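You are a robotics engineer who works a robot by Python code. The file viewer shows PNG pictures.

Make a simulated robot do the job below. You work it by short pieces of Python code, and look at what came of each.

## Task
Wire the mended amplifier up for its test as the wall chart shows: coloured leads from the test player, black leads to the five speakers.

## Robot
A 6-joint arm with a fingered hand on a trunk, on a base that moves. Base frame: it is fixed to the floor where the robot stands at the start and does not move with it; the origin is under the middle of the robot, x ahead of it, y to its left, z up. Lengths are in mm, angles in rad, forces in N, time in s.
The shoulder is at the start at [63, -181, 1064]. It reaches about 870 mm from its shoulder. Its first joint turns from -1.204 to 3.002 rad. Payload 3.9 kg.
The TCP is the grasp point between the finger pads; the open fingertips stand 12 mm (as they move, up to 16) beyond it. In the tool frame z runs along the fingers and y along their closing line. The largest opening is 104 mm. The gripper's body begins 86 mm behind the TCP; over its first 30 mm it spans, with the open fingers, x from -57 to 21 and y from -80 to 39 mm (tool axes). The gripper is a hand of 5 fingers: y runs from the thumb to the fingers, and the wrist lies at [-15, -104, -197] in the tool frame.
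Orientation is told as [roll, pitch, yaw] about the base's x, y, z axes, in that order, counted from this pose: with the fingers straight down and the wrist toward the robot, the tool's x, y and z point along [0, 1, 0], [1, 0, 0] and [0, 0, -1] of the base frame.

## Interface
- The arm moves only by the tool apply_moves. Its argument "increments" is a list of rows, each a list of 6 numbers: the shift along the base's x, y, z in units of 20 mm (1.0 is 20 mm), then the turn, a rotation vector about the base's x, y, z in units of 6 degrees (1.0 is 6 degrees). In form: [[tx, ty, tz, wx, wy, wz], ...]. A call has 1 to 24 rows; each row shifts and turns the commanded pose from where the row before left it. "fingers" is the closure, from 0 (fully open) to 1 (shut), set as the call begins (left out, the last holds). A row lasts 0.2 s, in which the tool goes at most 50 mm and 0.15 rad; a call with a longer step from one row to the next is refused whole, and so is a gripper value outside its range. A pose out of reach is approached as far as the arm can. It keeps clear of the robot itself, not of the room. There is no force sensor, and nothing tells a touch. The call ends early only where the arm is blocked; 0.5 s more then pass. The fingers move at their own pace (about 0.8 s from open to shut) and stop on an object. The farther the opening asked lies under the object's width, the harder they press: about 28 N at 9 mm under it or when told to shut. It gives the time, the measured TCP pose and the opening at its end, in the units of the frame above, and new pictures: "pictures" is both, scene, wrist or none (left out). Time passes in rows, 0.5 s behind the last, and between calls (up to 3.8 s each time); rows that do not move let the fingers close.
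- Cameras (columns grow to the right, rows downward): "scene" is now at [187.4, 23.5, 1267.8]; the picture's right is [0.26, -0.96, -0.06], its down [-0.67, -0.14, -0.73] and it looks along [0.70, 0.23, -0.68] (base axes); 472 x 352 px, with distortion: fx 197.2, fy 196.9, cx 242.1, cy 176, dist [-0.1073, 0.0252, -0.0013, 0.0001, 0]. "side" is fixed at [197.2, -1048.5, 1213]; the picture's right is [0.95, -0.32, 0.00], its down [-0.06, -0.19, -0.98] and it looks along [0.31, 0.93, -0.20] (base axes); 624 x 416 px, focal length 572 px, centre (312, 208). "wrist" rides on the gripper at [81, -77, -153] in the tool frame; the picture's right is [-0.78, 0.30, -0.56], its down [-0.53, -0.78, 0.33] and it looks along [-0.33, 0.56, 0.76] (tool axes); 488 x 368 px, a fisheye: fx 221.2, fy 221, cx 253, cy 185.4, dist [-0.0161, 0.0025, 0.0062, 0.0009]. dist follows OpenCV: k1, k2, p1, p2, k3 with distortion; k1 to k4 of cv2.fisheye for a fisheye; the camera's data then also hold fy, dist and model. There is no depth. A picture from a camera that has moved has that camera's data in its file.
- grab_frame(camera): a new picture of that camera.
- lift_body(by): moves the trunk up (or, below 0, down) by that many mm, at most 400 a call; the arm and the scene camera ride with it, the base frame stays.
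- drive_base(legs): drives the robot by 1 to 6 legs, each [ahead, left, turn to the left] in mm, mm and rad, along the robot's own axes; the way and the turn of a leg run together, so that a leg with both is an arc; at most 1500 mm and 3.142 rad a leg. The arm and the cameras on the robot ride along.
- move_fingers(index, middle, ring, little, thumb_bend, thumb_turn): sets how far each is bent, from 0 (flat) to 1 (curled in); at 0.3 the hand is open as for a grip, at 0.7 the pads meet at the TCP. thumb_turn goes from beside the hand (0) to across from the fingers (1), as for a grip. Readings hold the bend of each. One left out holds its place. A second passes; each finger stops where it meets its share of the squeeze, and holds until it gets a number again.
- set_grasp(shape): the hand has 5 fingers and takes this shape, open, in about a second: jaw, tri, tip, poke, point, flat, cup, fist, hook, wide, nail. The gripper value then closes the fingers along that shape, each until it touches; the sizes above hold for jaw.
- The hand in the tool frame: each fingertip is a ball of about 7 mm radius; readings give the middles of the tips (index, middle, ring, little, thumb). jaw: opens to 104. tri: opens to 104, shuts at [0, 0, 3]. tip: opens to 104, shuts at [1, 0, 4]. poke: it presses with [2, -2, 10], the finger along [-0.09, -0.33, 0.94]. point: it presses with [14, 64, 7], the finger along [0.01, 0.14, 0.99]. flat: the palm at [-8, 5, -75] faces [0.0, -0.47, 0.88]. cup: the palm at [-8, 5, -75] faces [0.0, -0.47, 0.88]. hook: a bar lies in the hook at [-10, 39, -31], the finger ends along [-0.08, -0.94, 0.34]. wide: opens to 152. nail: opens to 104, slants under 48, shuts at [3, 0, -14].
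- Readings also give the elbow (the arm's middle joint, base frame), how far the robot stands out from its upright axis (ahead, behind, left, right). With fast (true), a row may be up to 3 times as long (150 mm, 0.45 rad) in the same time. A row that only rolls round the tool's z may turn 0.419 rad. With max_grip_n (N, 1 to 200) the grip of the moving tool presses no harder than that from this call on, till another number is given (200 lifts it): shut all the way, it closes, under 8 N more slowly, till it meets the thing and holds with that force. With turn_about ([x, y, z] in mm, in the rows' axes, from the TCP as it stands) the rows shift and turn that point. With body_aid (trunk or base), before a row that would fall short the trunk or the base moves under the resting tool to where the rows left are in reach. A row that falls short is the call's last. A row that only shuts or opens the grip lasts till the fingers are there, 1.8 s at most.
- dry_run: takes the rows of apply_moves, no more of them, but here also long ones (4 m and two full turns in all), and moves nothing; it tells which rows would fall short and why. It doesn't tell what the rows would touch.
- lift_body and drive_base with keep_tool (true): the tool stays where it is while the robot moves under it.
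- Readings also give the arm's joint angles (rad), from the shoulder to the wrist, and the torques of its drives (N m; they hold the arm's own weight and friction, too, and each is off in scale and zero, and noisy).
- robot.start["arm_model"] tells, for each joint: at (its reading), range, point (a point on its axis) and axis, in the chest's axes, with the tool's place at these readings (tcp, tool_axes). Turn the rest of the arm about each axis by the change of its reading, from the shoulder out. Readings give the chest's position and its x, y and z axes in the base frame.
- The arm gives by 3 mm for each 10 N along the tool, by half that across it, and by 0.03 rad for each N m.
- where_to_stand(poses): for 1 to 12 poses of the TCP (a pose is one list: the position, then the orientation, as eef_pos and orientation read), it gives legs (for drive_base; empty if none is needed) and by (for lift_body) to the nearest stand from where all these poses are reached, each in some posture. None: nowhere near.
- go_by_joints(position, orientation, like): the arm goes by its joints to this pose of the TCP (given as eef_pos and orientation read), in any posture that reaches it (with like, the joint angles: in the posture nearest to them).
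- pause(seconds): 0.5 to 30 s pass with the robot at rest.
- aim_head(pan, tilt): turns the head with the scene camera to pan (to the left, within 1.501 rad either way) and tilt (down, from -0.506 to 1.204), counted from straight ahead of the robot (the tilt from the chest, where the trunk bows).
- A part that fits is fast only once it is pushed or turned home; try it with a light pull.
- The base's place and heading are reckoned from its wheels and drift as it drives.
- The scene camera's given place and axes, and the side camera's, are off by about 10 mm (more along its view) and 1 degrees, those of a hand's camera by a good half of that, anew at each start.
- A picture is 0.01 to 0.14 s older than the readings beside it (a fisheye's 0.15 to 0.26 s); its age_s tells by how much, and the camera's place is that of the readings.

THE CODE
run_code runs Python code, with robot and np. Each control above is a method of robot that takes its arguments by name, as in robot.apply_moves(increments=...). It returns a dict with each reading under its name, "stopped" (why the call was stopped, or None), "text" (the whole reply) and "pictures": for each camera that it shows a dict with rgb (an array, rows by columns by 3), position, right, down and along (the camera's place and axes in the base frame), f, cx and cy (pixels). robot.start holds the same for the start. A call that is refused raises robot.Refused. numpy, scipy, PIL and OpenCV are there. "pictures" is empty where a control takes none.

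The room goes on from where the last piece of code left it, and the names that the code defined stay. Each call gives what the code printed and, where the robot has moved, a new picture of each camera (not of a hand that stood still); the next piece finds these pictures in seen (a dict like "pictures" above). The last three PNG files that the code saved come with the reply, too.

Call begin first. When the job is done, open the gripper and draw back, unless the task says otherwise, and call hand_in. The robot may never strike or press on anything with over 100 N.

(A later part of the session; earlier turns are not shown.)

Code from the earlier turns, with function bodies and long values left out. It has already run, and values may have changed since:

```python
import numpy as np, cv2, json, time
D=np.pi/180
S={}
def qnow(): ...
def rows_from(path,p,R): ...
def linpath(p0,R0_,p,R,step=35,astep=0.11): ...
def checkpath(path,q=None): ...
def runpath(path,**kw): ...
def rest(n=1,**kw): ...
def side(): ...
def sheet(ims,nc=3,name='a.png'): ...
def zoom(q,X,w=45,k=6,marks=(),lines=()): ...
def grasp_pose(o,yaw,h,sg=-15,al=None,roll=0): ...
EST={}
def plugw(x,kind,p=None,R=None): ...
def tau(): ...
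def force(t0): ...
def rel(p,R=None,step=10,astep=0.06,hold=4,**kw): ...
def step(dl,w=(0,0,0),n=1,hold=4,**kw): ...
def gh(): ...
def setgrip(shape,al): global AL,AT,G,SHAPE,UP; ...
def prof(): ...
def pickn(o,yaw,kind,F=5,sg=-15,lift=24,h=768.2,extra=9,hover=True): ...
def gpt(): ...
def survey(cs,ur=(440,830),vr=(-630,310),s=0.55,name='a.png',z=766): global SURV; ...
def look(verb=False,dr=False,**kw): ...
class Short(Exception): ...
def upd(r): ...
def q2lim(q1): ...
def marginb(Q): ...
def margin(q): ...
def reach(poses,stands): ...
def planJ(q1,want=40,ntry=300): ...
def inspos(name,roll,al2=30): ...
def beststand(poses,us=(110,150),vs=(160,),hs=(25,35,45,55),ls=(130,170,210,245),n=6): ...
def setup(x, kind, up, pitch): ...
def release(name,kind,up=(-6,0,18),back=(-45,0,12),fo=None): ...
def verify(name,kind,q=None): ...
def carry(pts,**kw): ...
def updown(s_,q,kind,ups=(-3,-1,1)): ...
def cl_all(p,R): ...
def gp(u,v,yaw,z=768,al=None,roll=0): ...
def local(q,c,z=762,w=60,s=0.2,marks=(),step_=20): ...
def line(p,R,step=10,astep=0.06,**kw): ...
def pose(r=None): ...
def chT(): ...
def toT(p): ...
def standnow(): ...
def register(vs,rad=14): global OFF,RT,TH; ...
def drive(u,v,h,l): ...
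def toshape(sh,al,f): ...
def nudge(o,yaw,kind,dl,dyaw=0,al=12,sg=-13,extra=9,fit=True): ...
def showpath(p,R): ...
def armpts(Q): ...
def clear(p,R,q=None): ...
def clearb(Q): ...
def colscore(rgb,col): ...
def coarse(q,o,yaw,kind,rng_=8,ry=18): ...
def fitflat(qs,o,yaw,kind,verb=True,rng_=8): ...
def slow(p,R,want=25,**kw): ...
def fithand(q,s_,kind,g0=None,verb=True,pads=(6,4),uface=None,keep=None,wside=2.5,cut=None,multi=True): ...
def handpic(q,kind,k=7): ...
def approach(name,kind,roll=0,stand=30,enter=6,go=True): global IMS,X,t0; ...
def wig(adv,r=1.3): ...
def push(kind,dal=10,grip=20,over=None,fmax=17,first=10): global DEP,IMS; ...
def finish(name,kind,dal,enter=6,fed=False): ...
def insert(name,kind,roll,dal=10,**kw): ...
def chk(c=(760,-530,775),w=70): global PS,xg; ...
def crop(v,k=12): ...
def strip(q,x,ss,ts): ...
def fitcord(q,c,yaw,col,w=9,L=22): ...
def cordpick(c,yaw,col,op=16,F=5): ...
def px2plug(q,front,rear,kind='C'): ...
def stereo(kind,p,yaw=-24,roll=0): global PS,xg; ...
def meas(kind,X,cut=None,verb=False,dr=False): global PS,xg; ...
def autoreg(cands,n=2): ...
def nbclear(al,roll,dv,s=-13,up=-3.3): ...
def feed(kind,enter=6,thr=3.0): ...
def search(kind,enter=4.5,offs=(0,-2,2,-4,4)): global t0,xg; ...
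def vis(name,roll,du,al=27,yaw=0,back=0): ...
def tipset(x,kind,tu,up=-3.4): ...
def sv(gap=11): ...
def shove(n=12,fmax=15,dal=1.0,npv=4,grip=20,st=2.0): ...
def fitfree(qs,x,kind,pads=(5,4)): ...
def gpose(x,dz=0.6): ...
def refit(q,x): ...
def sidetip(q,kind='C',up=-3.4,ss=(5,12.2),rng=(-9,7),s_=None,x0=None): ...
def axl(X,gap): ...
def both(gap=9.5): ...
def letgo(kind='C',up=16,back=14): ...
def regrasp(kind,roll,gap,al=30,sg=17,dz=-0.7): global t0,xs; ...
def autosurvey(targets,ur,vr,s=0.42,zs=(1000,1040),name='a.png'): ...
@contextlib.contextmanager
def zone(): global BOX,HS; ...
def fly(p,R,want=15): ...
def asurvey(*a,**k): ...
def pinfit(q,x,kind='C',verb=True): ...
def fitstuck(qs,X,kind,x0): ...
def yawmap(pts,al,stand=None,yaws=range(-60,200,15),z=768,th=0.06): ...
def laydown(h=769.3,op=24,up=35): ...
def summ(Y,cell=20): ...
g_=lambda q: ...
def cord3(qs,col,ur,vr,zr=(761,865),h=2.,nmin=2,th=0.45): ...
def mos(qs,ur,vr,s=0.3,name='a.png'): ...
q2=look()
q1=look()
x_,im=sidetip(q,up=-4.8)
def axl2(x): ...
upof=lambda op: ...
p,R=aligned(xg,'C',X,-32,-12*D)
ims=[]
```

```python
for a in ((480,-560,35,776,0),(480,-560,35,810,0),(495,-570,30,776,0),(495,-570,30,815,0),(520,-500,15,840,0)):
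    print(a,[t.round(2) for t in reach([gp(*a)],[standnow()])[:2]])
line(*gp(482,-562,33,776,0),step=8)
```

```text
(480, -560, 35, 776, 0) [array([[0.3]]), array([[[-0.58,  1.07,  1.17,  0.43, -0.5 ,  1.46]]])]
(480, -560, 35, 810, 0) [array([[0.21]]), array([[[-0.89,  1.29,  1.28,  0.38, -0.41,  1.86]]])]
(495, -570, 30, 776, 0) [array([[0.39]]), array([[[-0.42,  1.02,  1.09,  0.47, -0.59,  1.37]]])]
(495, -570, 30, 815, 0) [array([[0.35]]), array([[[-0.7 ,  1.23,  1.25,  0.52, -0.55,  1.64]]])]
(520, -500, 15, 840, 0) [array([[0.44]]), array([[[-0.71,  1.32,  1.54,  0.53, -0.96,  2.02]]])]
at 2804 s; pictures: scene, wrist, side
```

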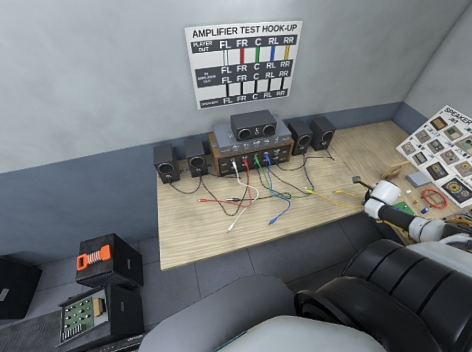

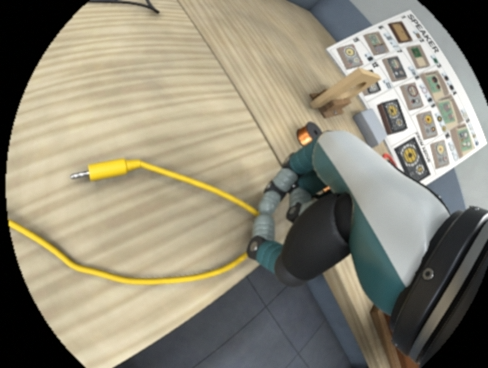

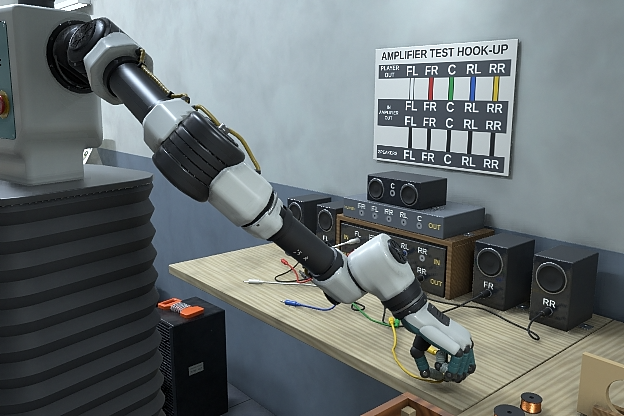

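```python
line(*gp(500,-572,28,772,0),step=6); rest(4,fingers=1-22/104,max_grip_n=200); upd(robot.move_fingers(middle=1,ring=1,little=1))
line(*gp(505,-570,25,815,0)); line(*gp(560,-480,15,845,0)); qv=look(); line(*gp(610,-420,25,865,0))
with zone(): survey([([600,-300,1020],50,-5,10)],ur=(440,830),vr=(-450,-100),s=0.3)
mos(SURV+[qv],(440,780),(-600,-200))
```

```text
at 2819 s; pictures: scene, wrist, side, a.png
```

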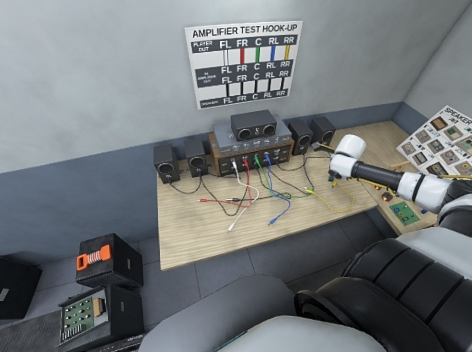

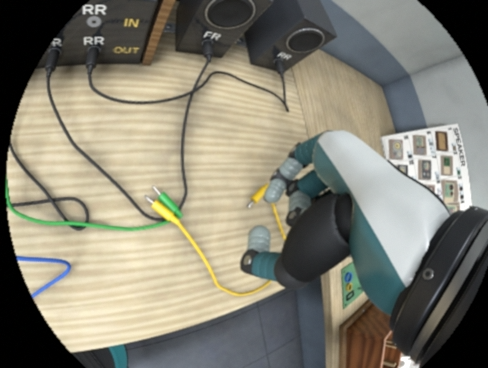

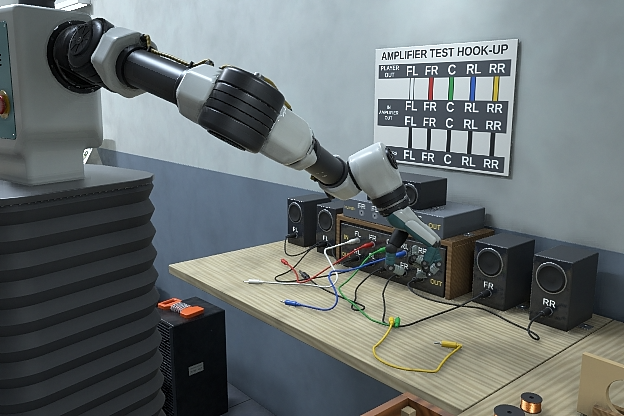

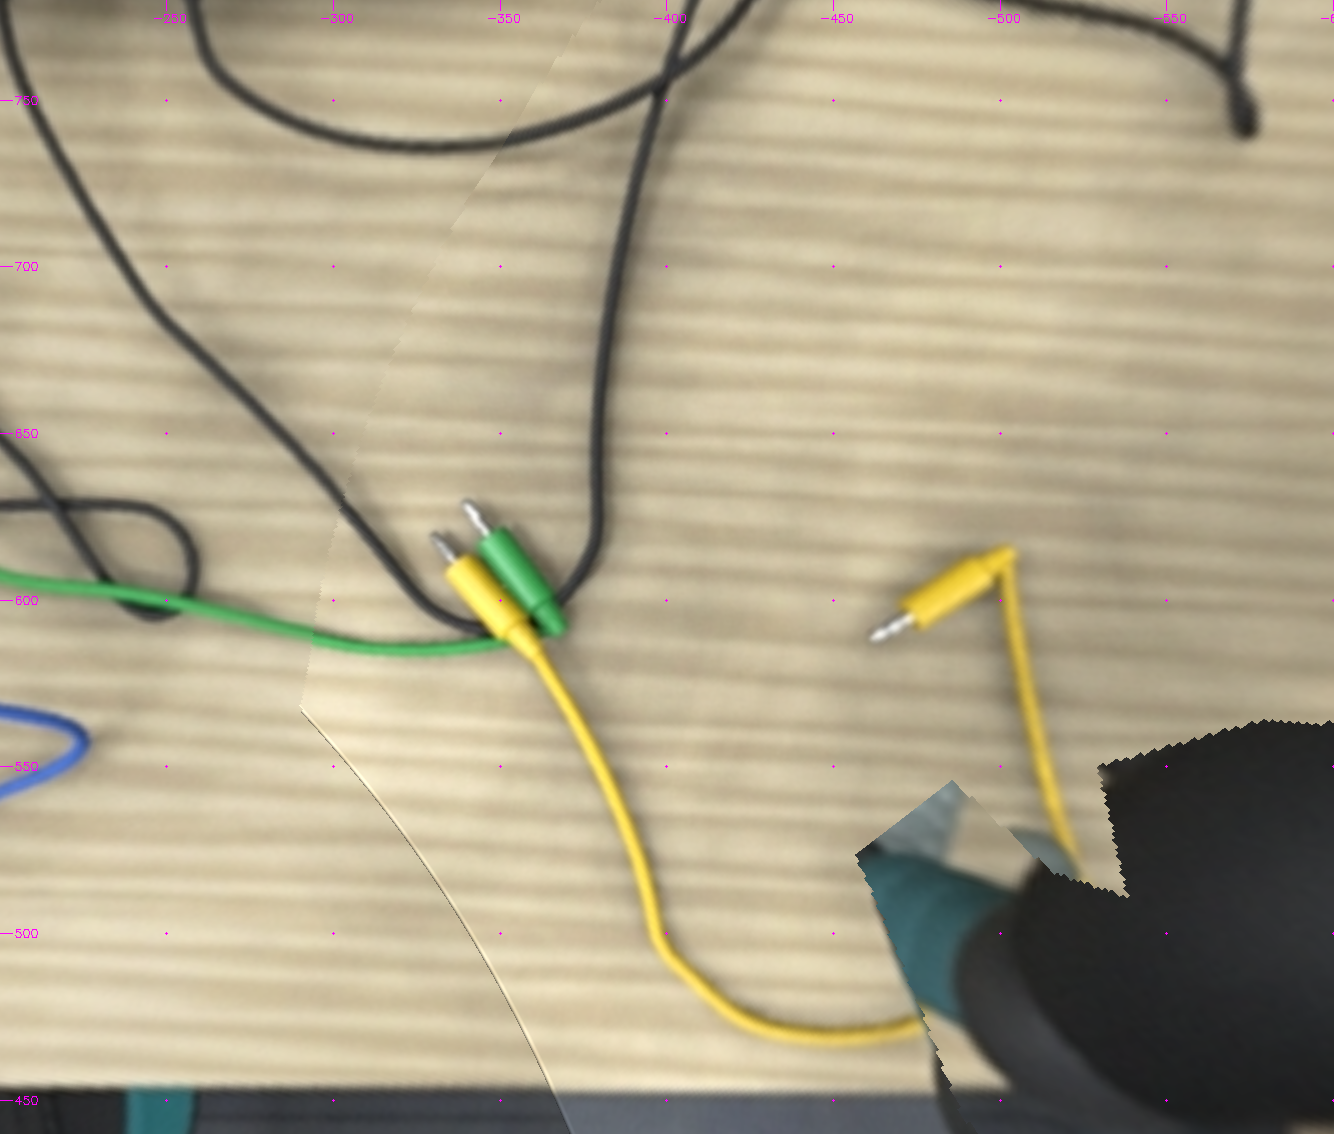

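```python
setgrip('nail',0); COL='yellow'
line(*gp(560,-376,25,815,0))
cordpick((560,-376),25*D,'yellow',op=16)
ims=[]
for a in ((545,-382,22,792,0),(512,-396,15,780,0),(505,-398,12,772,0)):
    line(*gp(*a),step=7); ims.append(look()['rgb'])
sheet(ims,3,'b.png')
```

```text
cord 31 [ 0.02 -2.02] 0.09
cord 21 [ 0.01 -0.32] 0.05
769.2
  down 768.0 [-0.06  0.38 -0.57]
  down 767.8 [ 0.58  0.56 -1.69]
  down 767.4 [ 1.54  0.38 -4.81]
shut 0.6
lifted 0.0
at 2840 s; pictures: scene, wrist, side, a.png, b.png
```

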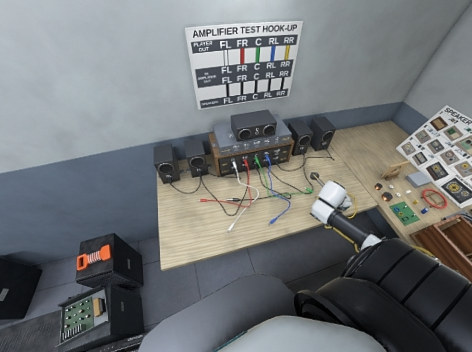

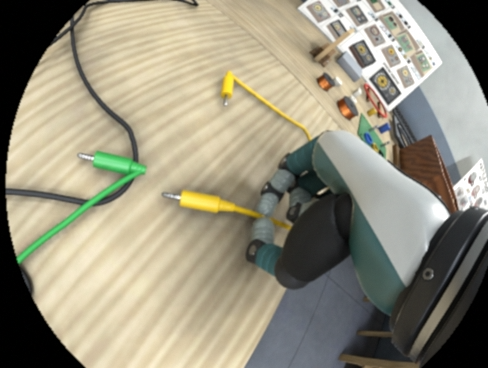

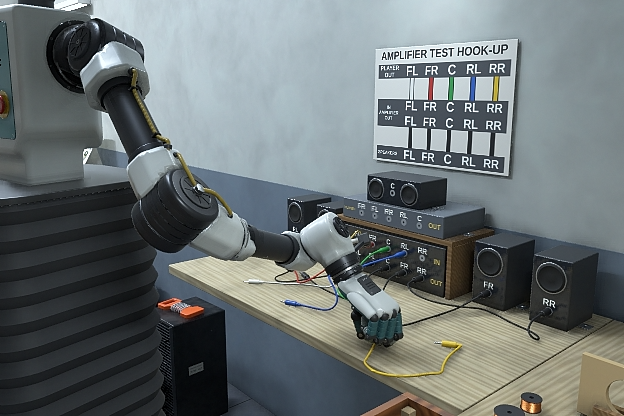

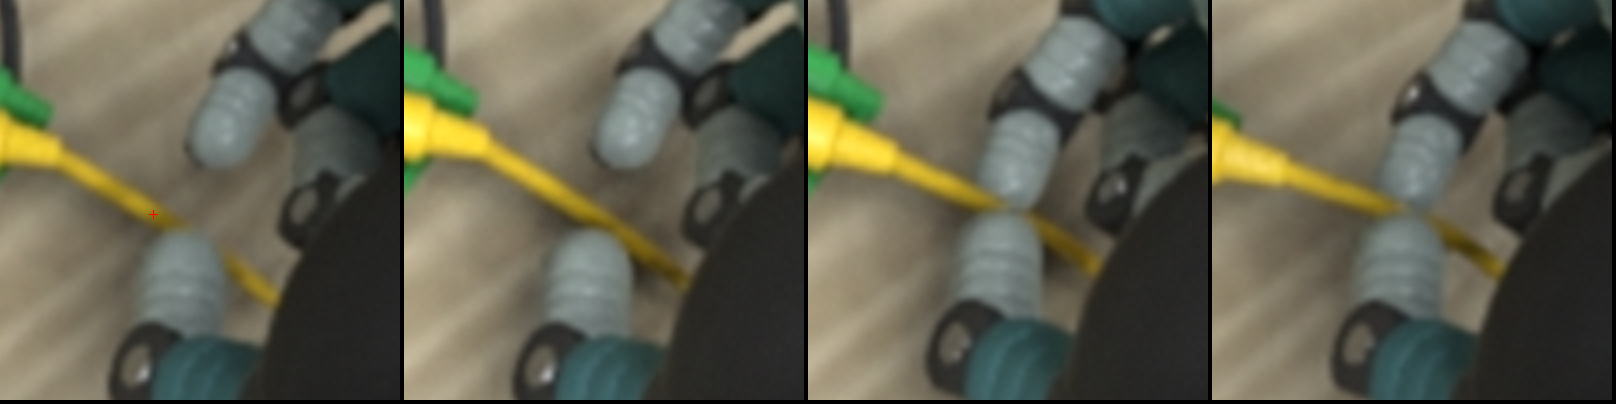

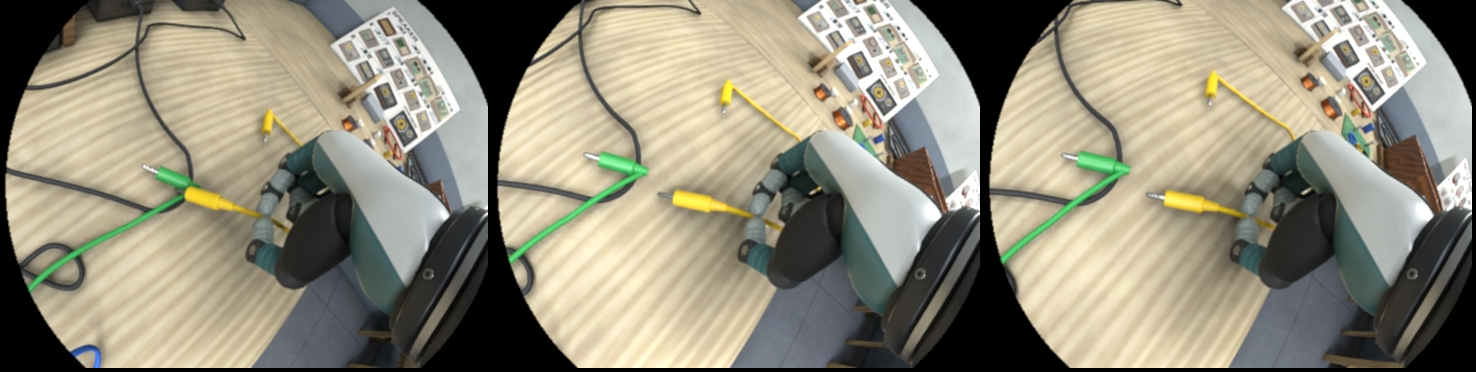

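```python
step([0,0,-2]); rest(4,fingers=1-22/104,max_grip_n=200); upd(robot.move_fingers(middle=1,ring=1,little=1)); step([0,0,40],n=4)
line(*gp(545,-400,30,850,0)); qv=look(); line(*gp(560,-340,60,850,0)); qv2=look(); mos([qv,qv2],(440,720),(-540,-180))
```

```text
Traceback (most recent call last):
  File "code348", line 2, in <module>
    line(*gp(545,-400,30,850,0)); qv=look(); line(*gp(560,-340,60,850,0)); qv2=look(); mos([qv,qv2],(440,720),(-540,-180))
                                             ~~~~^^^^^^^^^^^^^^^^^^^^^^^^
  File "code77", line 5, in line
    r=runpath(pa+pa[-1:]*3,**kw); EST['p'],EST['R']=np.array(p,float),R; return r
  File "code10", line 50, in runpath
    r=upd(robot.apply_moves(increments=rows[i:i+24],**kw))
  File "code61", line 8, in upd
    if bad or r.get('stopped'): raise Short(str(r.get('stopped'))+' '+' '.join(str(r[k]) for k in bad))
                                ^^^^^^^^^^^^^^^^^^^^^^^^^^^^^^^^^^^^^^^^^^^^^^^^^^^^^^^^^^^^^^^^^^^^^^^
Short: None row 7 (row 7: the arm can't take that pose from this posture; short by 6.0 mm and 0.052 rad)
at 2852 s; pictures: scene, wrist, side
```

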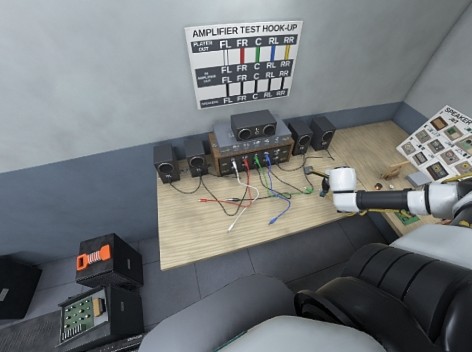

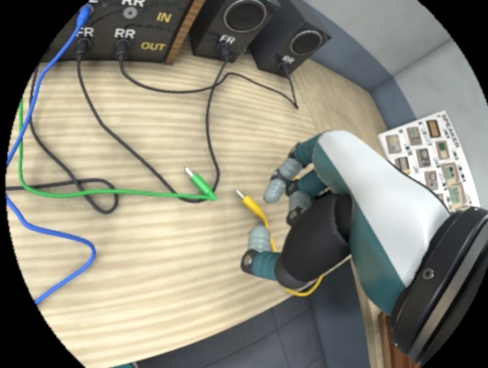

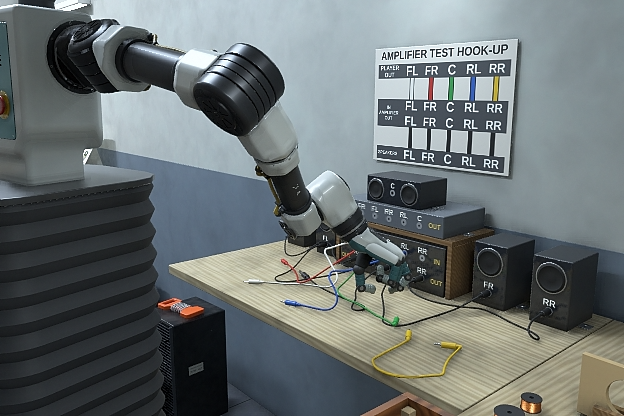

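```python
qv2=look(); print(qnow(),gpt()); mos([qv,qv2],(440,720),(-540,-180))
Y=cord3([qv,qv2,side()],'green',(570,640),(-375,-180),(761,810),h=1.2,nmin=3,th=0.3); print(sorted(summ(Y,16),key=lambda t:t[0][1]))
```

```text
[-0.83  1.42  1.84  0.24 -0.84  1.94] [ 556.35 -357.91  849.06]
[([596, -359, 765], 167), ([605, -356, 766], 187), ([595, -355, 774], 124), ([604, -351, 774], 131), ([614, -347, 767], 289), ([595, -345, 768], 164), ([598, -334, 768], 105), ([596, -330, 774], 83), ([601, -323, 765], 91), ([601, -315, 769], 60), ([604, -308, 764], 55), ([602, -305, 771], 41), ([605, -297, 766], 77), ([607, -285, 768], 138), ([609, -274, 768], 91), ([609, -266, 772], 72), ([612, -260, 766], 106), ([609, -256, 776], 29), ([613, -251, 767], 86), ([611, -244, 775], 76), ([614, -237, 766], 85), ([612, -232, 775], 66), ([613, -223, 768], 148)]
at 2859 s; pictures: a.png
```

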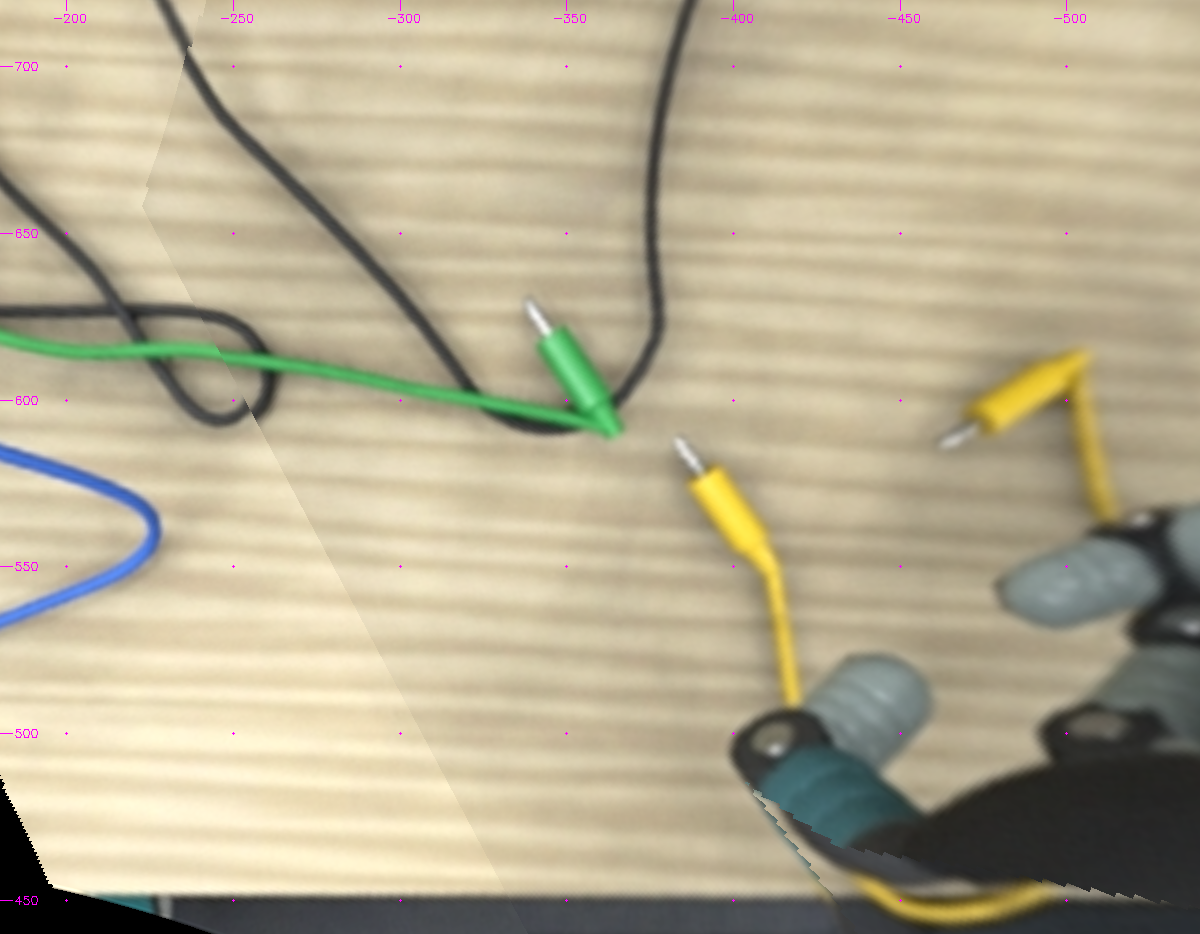

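```python
yawmap([(560,-310),(575,-330),(545,-290),(565,-403),(600,-485),(513,-138)],27,yaws=range(-105,150,15))
yawmap([(607,-285),(560,-310),(520,-250),(600,-485)],0,yaws=range(-105,150,15))
```

```text
(560, -310) ...#############. [-60 120]
(575, -330) ...############.. [-60 105]
(545, -290) ...#########.#### [-60 135]
(565, -403) ...#######..##... [-60  90]
(600, -485) ....########..... [-45  60]
(513, -138) ..........####### [ 45 135]
(607, -285) ...############## [-60 135]
(560, -310) ...############## [-60 135]
(520, -250) .....############ [-30 135]
(600, -485) ......########... [-15  90]
at 2859 s; pictures: none, as the robot has not moved
```

```python
setgrip('nail',0); COL='green'
line(*gp(585,-320,60,825,0)); rest(3,fingers=1-16/104,max_grip_n=200); upd(robot.move_fingers(middle=1,ring=1,little=1))
line(*gp(607,-286,79,795,0)); q1=look()
p,R=gp(607,-286,79,770.5,0); rel(p,R,step=6); q2=look(); print(gh())
sheet([zoom(q1,np.array([607,-286,767.]),50,5,[[607,-286,767]]),zoom(q2,gpt(),50,5,[[607,-286,767]]),zoom(side(),gpt(),25,10,[[607,-286,767]])],3)
```

```text
Traceback (most recent call last):
  File "code351", line 2, in <module>
    line(*gp(585,-320,60,825,0)); rest(3,fingers=1-16/104,max_grip_n=200); upd(robot.move_fingers(middle=1,ring=1,little=1))
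    ~~~~^^^^^^^^^^^^^^^^^^^^^^^^
  File "code77", line 4, in line
    if not ck['ok'] or ck['clear'][0]<0 or ck['margin']<min(0.02,margin(qnow())-0.01): raise Short('line '+str(ck))
                                                                                       ^^^^^^^^^^^^^^^^^^^^^^^^^^^^
Short: line {'ok': False, 'at': 2, 'q': array([-1.12,  1.75,  1.76,  0.07, -0.65,  2.4 ])}
at 2859 s; pictures: none, as the robot has not moved
```

```python
p0,R0_=pose()
for a in ((580,-358,45,815,0),(590,-350,40,815,0),(570,-350,30,815,0),(556,-358,45,810,0)):
    ck=checkpath(linpath(p0,R0_,*gp(*a),10,0.06)); print(a,ck['ok'],ck.get('margin'),ck.get('jump'))
r=robot.dry_run(increments=rows_from(linpath(p0,R0_,*gp(580,-358,45,815,0),10,0.06),p0,R0_)); print(r['text'][:400])
```

```text
(580, -358, 45, 815, 0) False None None
(590, -350, 40, 815, 0) False None None
(570, -350, 30, 815, 0) False None None
(556, -358, 45, 810, 0) False None None
every row is in reach
fingertips at the last pose, as now bent (base frame): [[689.0, -117.0, 814.0], [661.0, -119.0, 859.0], [653.0, -132.0, 863.0], [650.0, -142.0, 868.0], [655.0, -103.0, 816.0]]
at 2863 s; pictures: scene, wrist, side
```

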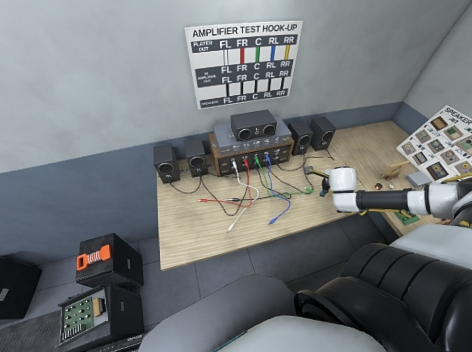

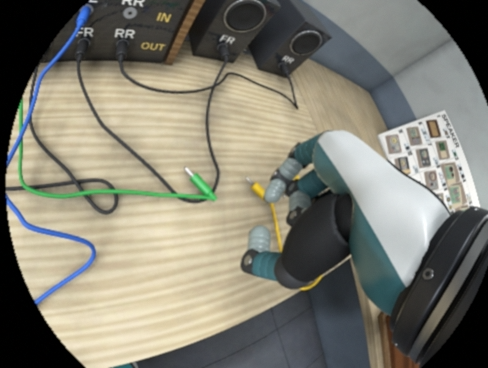

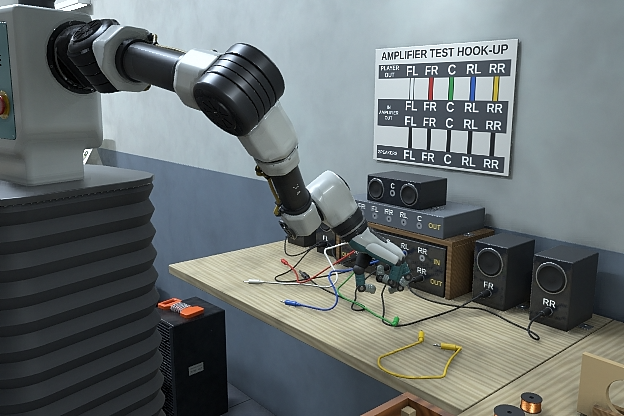

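```python
def dline(p,R,step=10,astep=0.06):
    p0,Rs=pose(); pa=linpath(p0,Rs,p,R,step,astep)
    assert min(clear(*t)[0] for t in pa)>0
    r=robot.dry_run(increments=rows_from(pa,p0,Rs)[:24]); assert 'every row is in reach' in r['text'],r['text'][:300]
    runpath(pa+pa[-1:]*3); EST['p'],EST['R']=np.array(p,float),R
dline(*gp(580,-358,45,815,0)); rest(3,fingers=1-16/104,max_grip_n=200); upd(robot.move_fingers(middle=1,ring=1,little=1))
line(*gp(607,-286,79,795,0)); q1=look()
p,R=gp(607,-286,79,770.5,0); rel(p,R,step=6); q2=look(); print(gh())
sheet([zoom(q1,np.array([607,-286,767.]),50,5,[[607,-286,767]]),zoom(q2,gpt(),50,5,[[607,-286,767]]),zoom(side(),gpt(),25,10,[[607,-286,767]])],3)
```

```text
770.4
at 2873 s; pictures: scene, wrist, side, a.png
```

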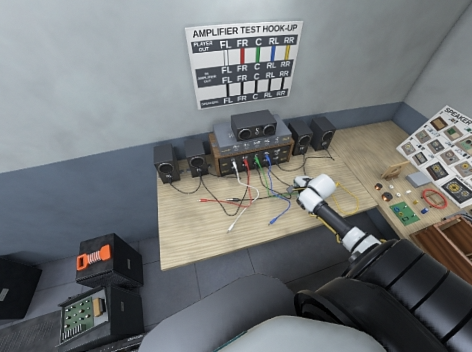

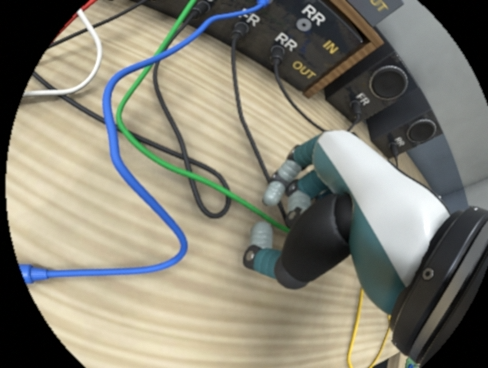

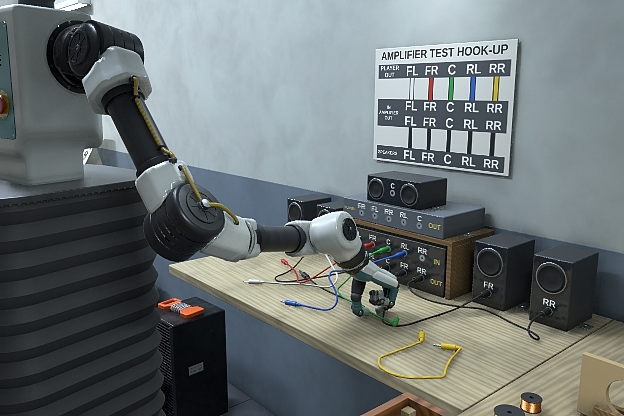

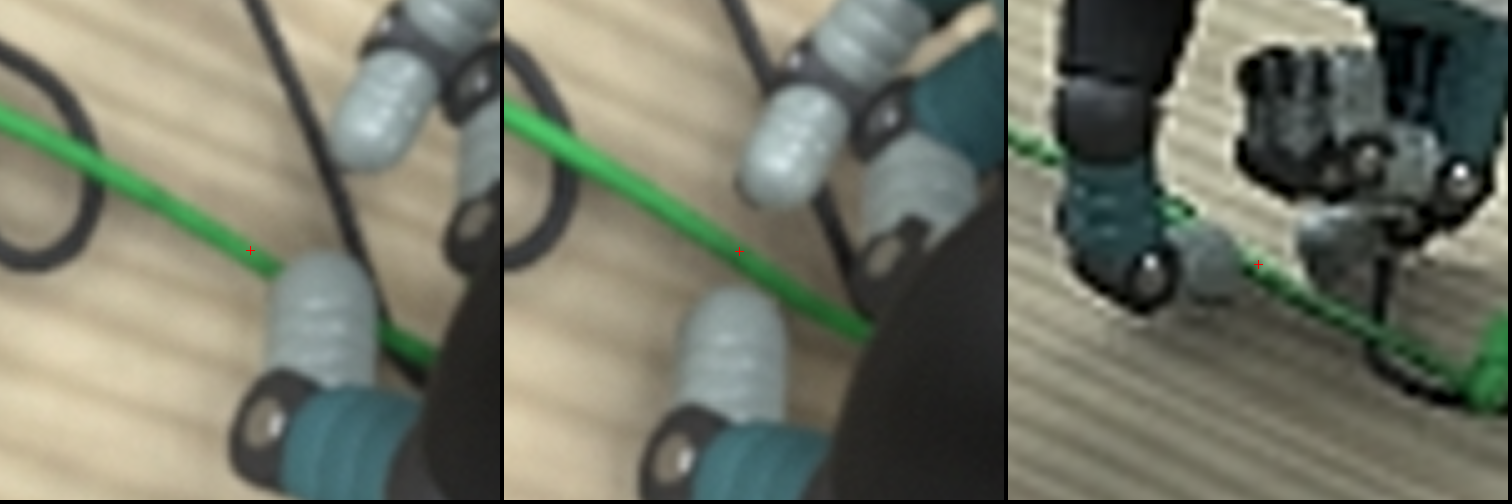

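```python
step([0,0,-1.5],hold=2); rest(7,fingers=1.0,max_grip_n=5); step([0,0,12],n=2); ims=[]
for a in ((578,-275,68,784,0),(550,-264,55,784,0)):
    line(*gp(*a),step=6); ims+=[look()['rgb'],zoom(side(),np.array([640,-250,800.]),62,3)]
sheet(ims,2)
```

```text
at 2882 s; pictures: scene, wrist, side, a.png
```

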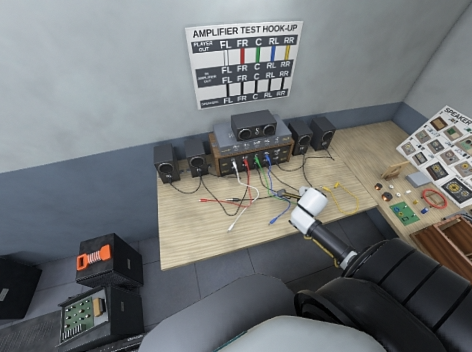

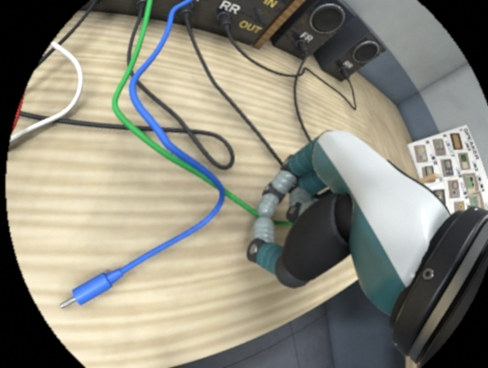

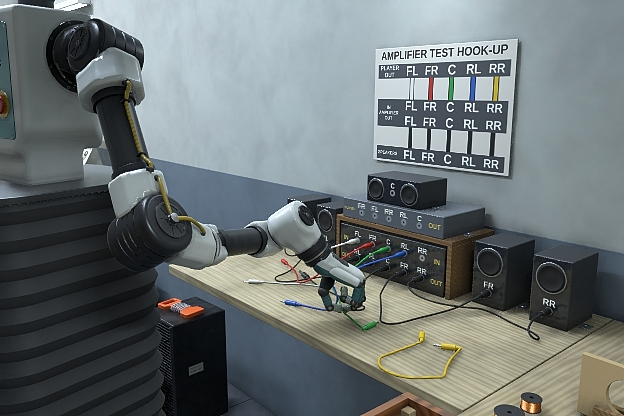

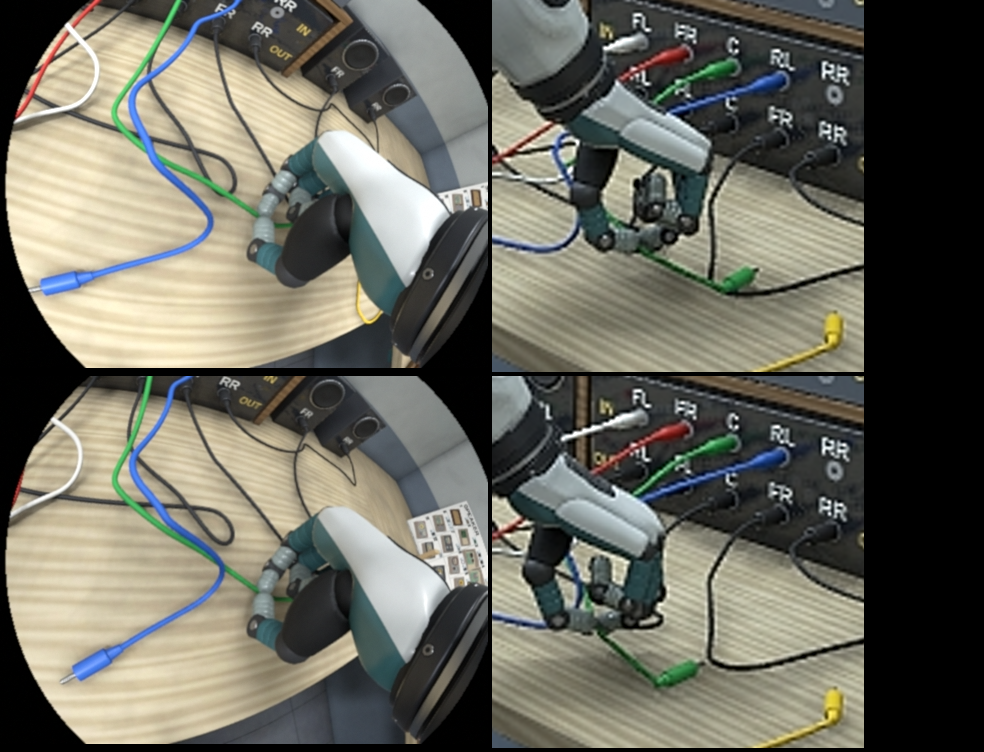

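```python
line(*gp(540,-262,55,772,0),step=5); rest(4,fingers=1-22/104,max_grip_n=200); upd(robot.move_fingers(middle=1,ring=1,little=1)); step([0,0,50],n=5)
line(*gp(570,-340,30,835,0)); qv=look(); line(*gp(600,-440,25,855,0)); qv2=look(); mos([qv,qv2],(440,720),(-560,-180))
```

```text
at 2894 s; pictures: scene, wrist, side, a.png
```

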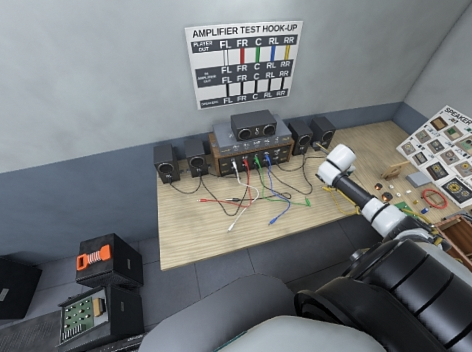

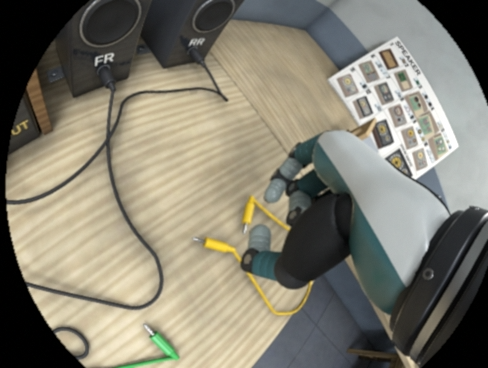

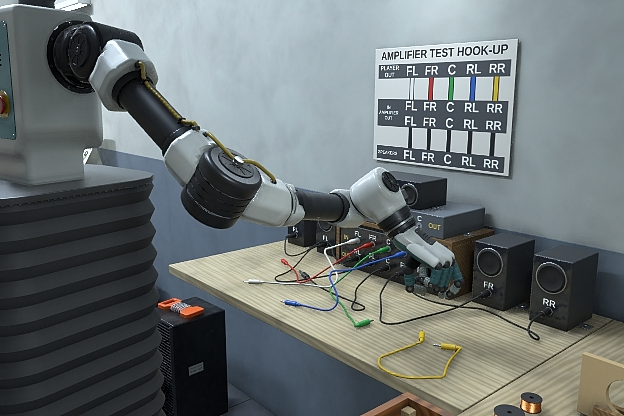

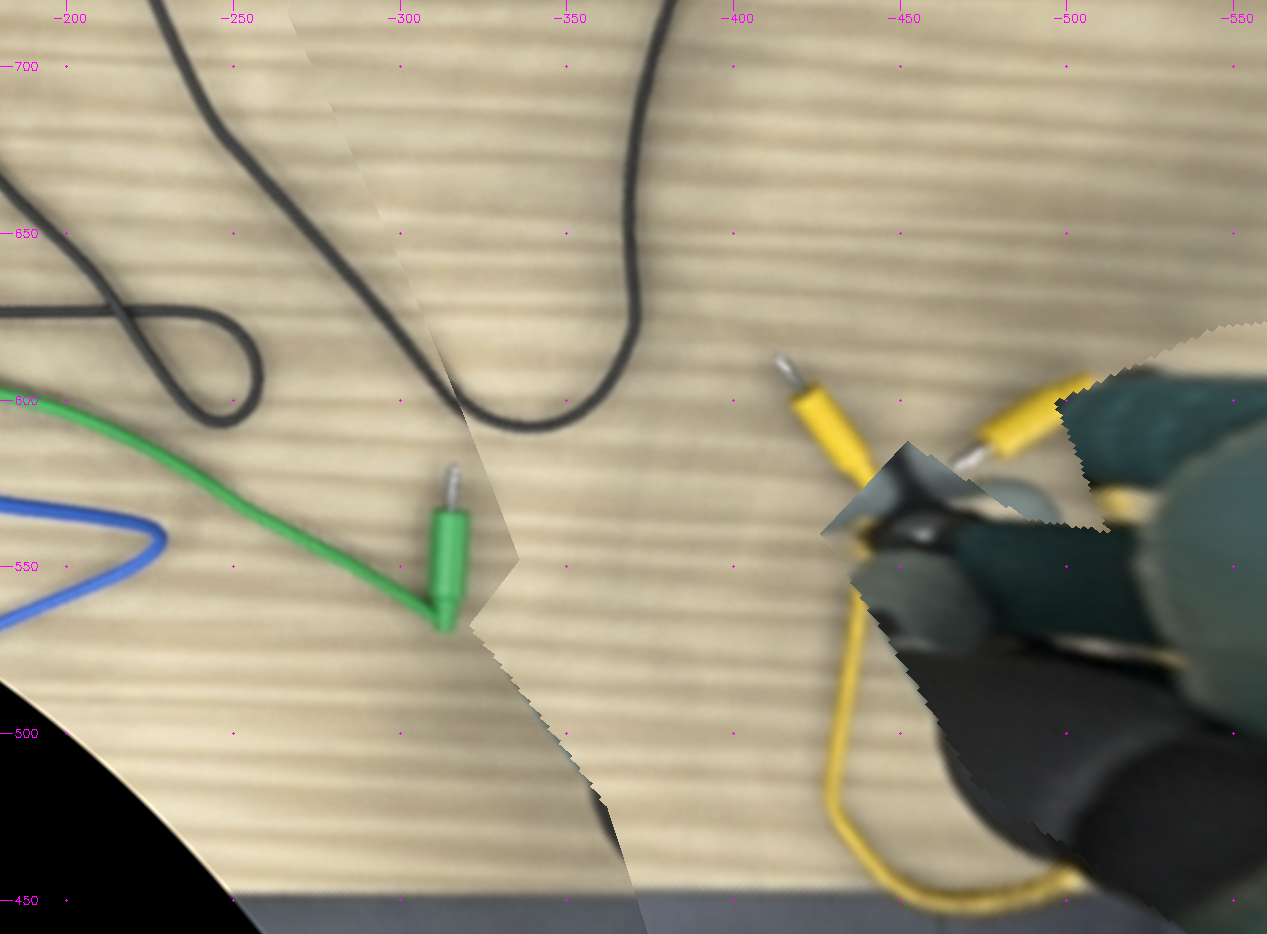

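```python
COL='yellow'; setgrip('nail',10)
def rake(o,yaw,d,al=10,sg=-14,h=771.5):
    setgrip('nail',al); rest(2,fingers=1-19/104,max_grip_n=200); upd(robot.move_fingers(middle=1,ring=1,little=1))
    p,R=grasp_pose(o,yaw,795,sg); line(p,R); q=look(); x,ps=fitflat([q],o,yaw,'C',rng_=10)
    p,R=grasp_pose(x,x[3],h,sg); t0=tau(); rel(p,R,step=6); look(); print(gh(),force(t0))
    n_=np.array([-np.sin(x[3]),np.cos(x[3]),0])*np.sign(d); step(n_*(abs(d)+4.5),n=6); step(-n_*4.5,n=1); step([0,0,24],n=3); rest(4); q=look()
    x,ps=fitflat([q],x[:2]+n_[:2]*abs(d),x[3],'C',rng_=14); sheet([zoom(q,gpt(),70,4),ps[0].pic(3)],2); return x
x=rake(np.array([602,-422.]),38*D,28)
```

```text
flat [ 602.4 -423.2  764.9] [37.3  0. ] rms 0.94 coarse 0.88 [-0.6 -0.2]
770.7 [-0.07  0.63  0.68]
flat [ 586.8 -400.5  764.9] [35.6 -0. ] rms 1.07 coarse 0.90 [-0.6 -0.6]
at 2905 s; pictures: scene, wrist, side, a.png
```

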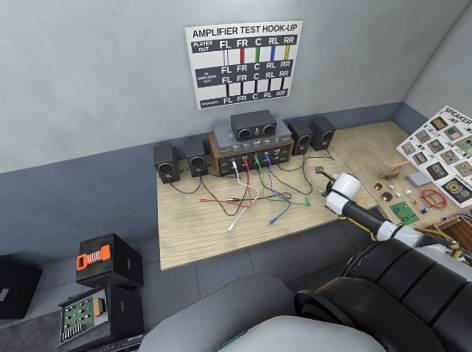

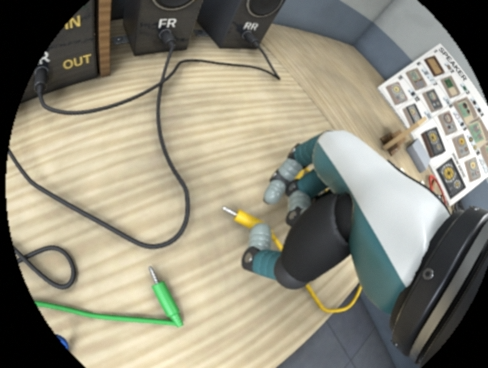

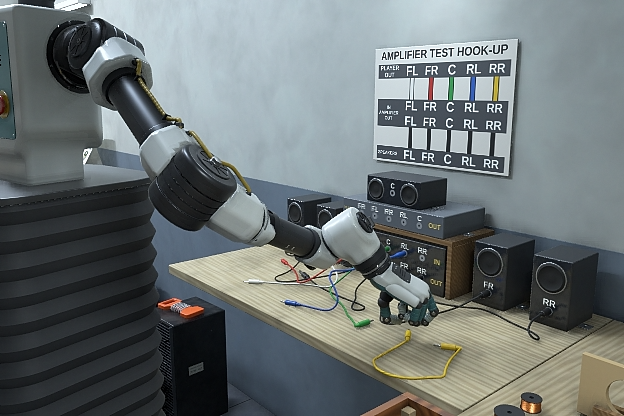

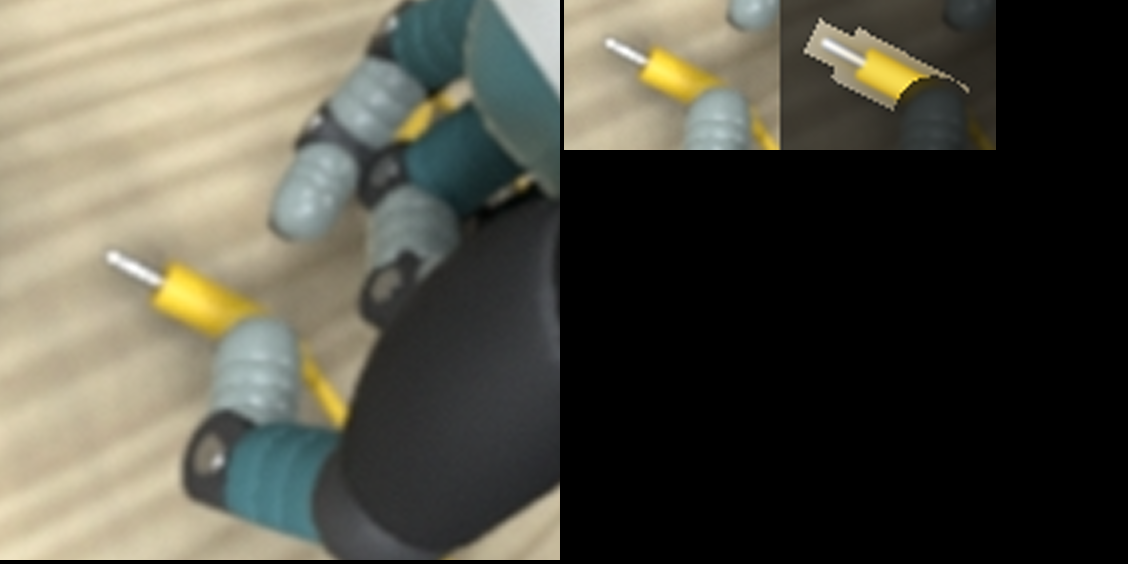

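```python
setgrip('nail',27)
xg=pickn(x[:2],x[3],'C',sg=-16.5,lift=20,h=767.4)
```

```text
flat [ 587.1 -400.5  764.9] [36.2  0. ] rms 0.79 coarse 0.79 [ 0.2 -0. ]
flat [ 588.1 -401.6  764.9] [36.1 -0. ] rms 1.33 coarse 0.80 [ 0.1 -0.1]
at [0.43 1.93 1.44 0.56 0.09 0.21] 768.8 -1.9
at [ 0.39 -0.25 -0.34 -0.48 -0.28 -0.2 ] 767.1 -5.9
shut 5.1 [3.2, 8.5, -13.9] [3.4, -13.2, -15.4] 767.4 [ 2.06  0.04 -6.1 ]
hand s=-16.9 y=-1.8 up=-2.5 yaw=0.7 pitch=-0.0 tip [30.6 -1.4 -2.5] rms 0.98
lifted 5.1 [4.2, 7.7, -12.7] [2.4, -13.2, -14.7]
hand s=-16.8 y=-2.6 up=-2.5 yaw=0.1 pitch=-0.0 tip [30.5 -2.6 -2.5] rms 1.01
at 2917 s; pictures: scene, wrist, side, a.png
```

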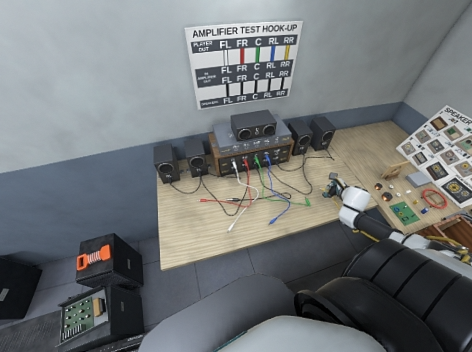

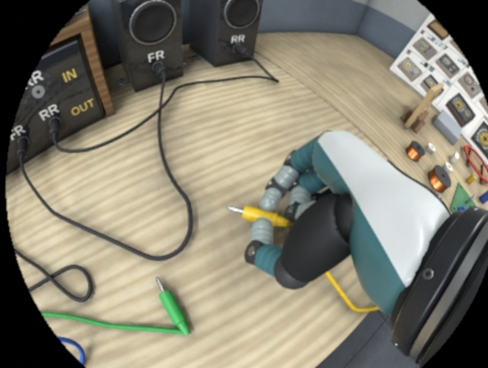

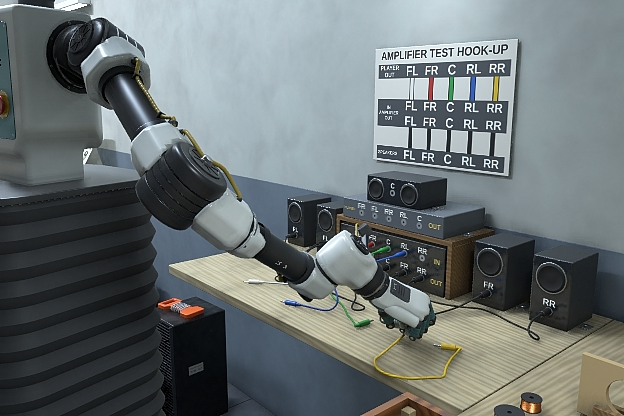

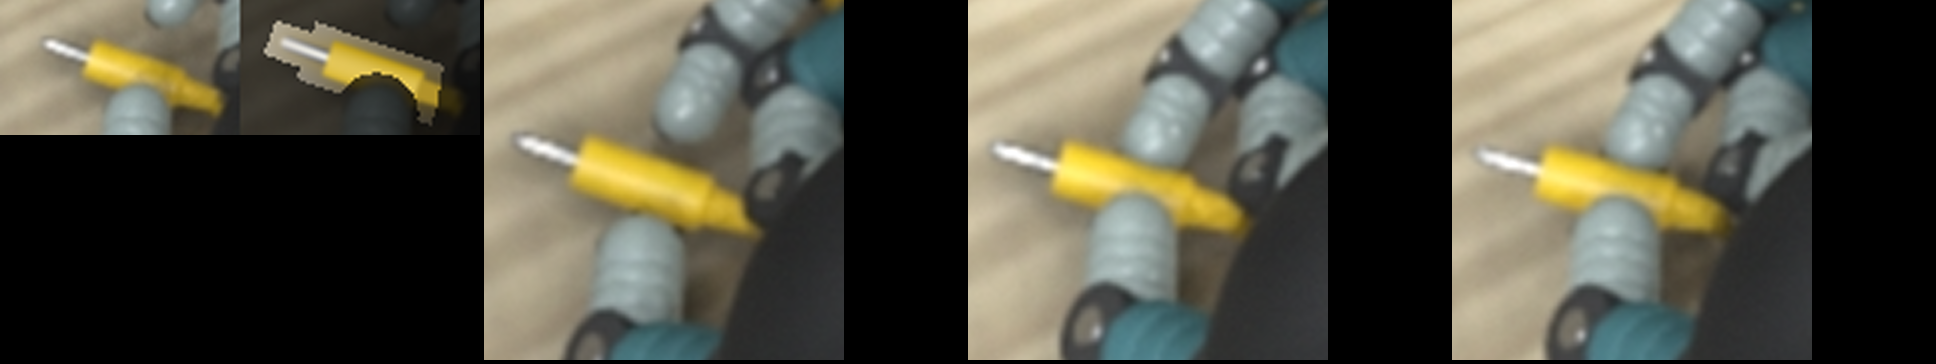

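```python
rest(4,fingers=1.0,max_grip_n=8); q=look(); xg=pinfit(q,setup(xg,'C',-3.5,0))
for a in ((635,-400,20,825,27,-5),(685,-335,0,853,27,-10),(708,-277,-30,853,27,-10)):
    line(*gp(*a)); print(S['opening'])
def measure(up=None):
    global xg,x_
    rest(3); pe,Re=pose(); q=look(); up=up or upof(S['opening']); print('loc vs reading',(EST['p']-pe).round(1),len(q['det']),S['opening'],round(up,1))
    xg=pinfit(q,setup(xg,'C',up,2)); s_=side(); x_,im=sidetip(q,up=up,s_=s_); t_,a_=plugw(x_,'C')
    sheet([handpic(q,'C',6),zoom(s_,t_-a_*22,22,12,[t_],axl2(x_)),zoom(s_,t_-a_*22,22,12)],3)
measure()
```

```text
pin s=-17.7 y=-1.4 up=-3.5 yaw=-4.3 pitch=0.0 tip [31.2 -3.7 -3.5] body off -0.01 w 9.9
4.5
4.5
4.5
loc vs reading [ 1.  -0.8 -0.1] 1 4.5 -6.1
pin s=-17.6 y=-0.9 up=-6.1 yaw=-2.9 pitch=2.0 tip [31.4 -2.5 -5. ] body off -0.14 w 11.2
side: tip up -3.2 contrast 107/36 s=-17.3 y=-0.9 up=-6.1 yaw=-4.5 pitch=5.3 tip [31.2 -3.3 -3.2]
at 2926 s; pictures: scene, wrist, side, a.png
```

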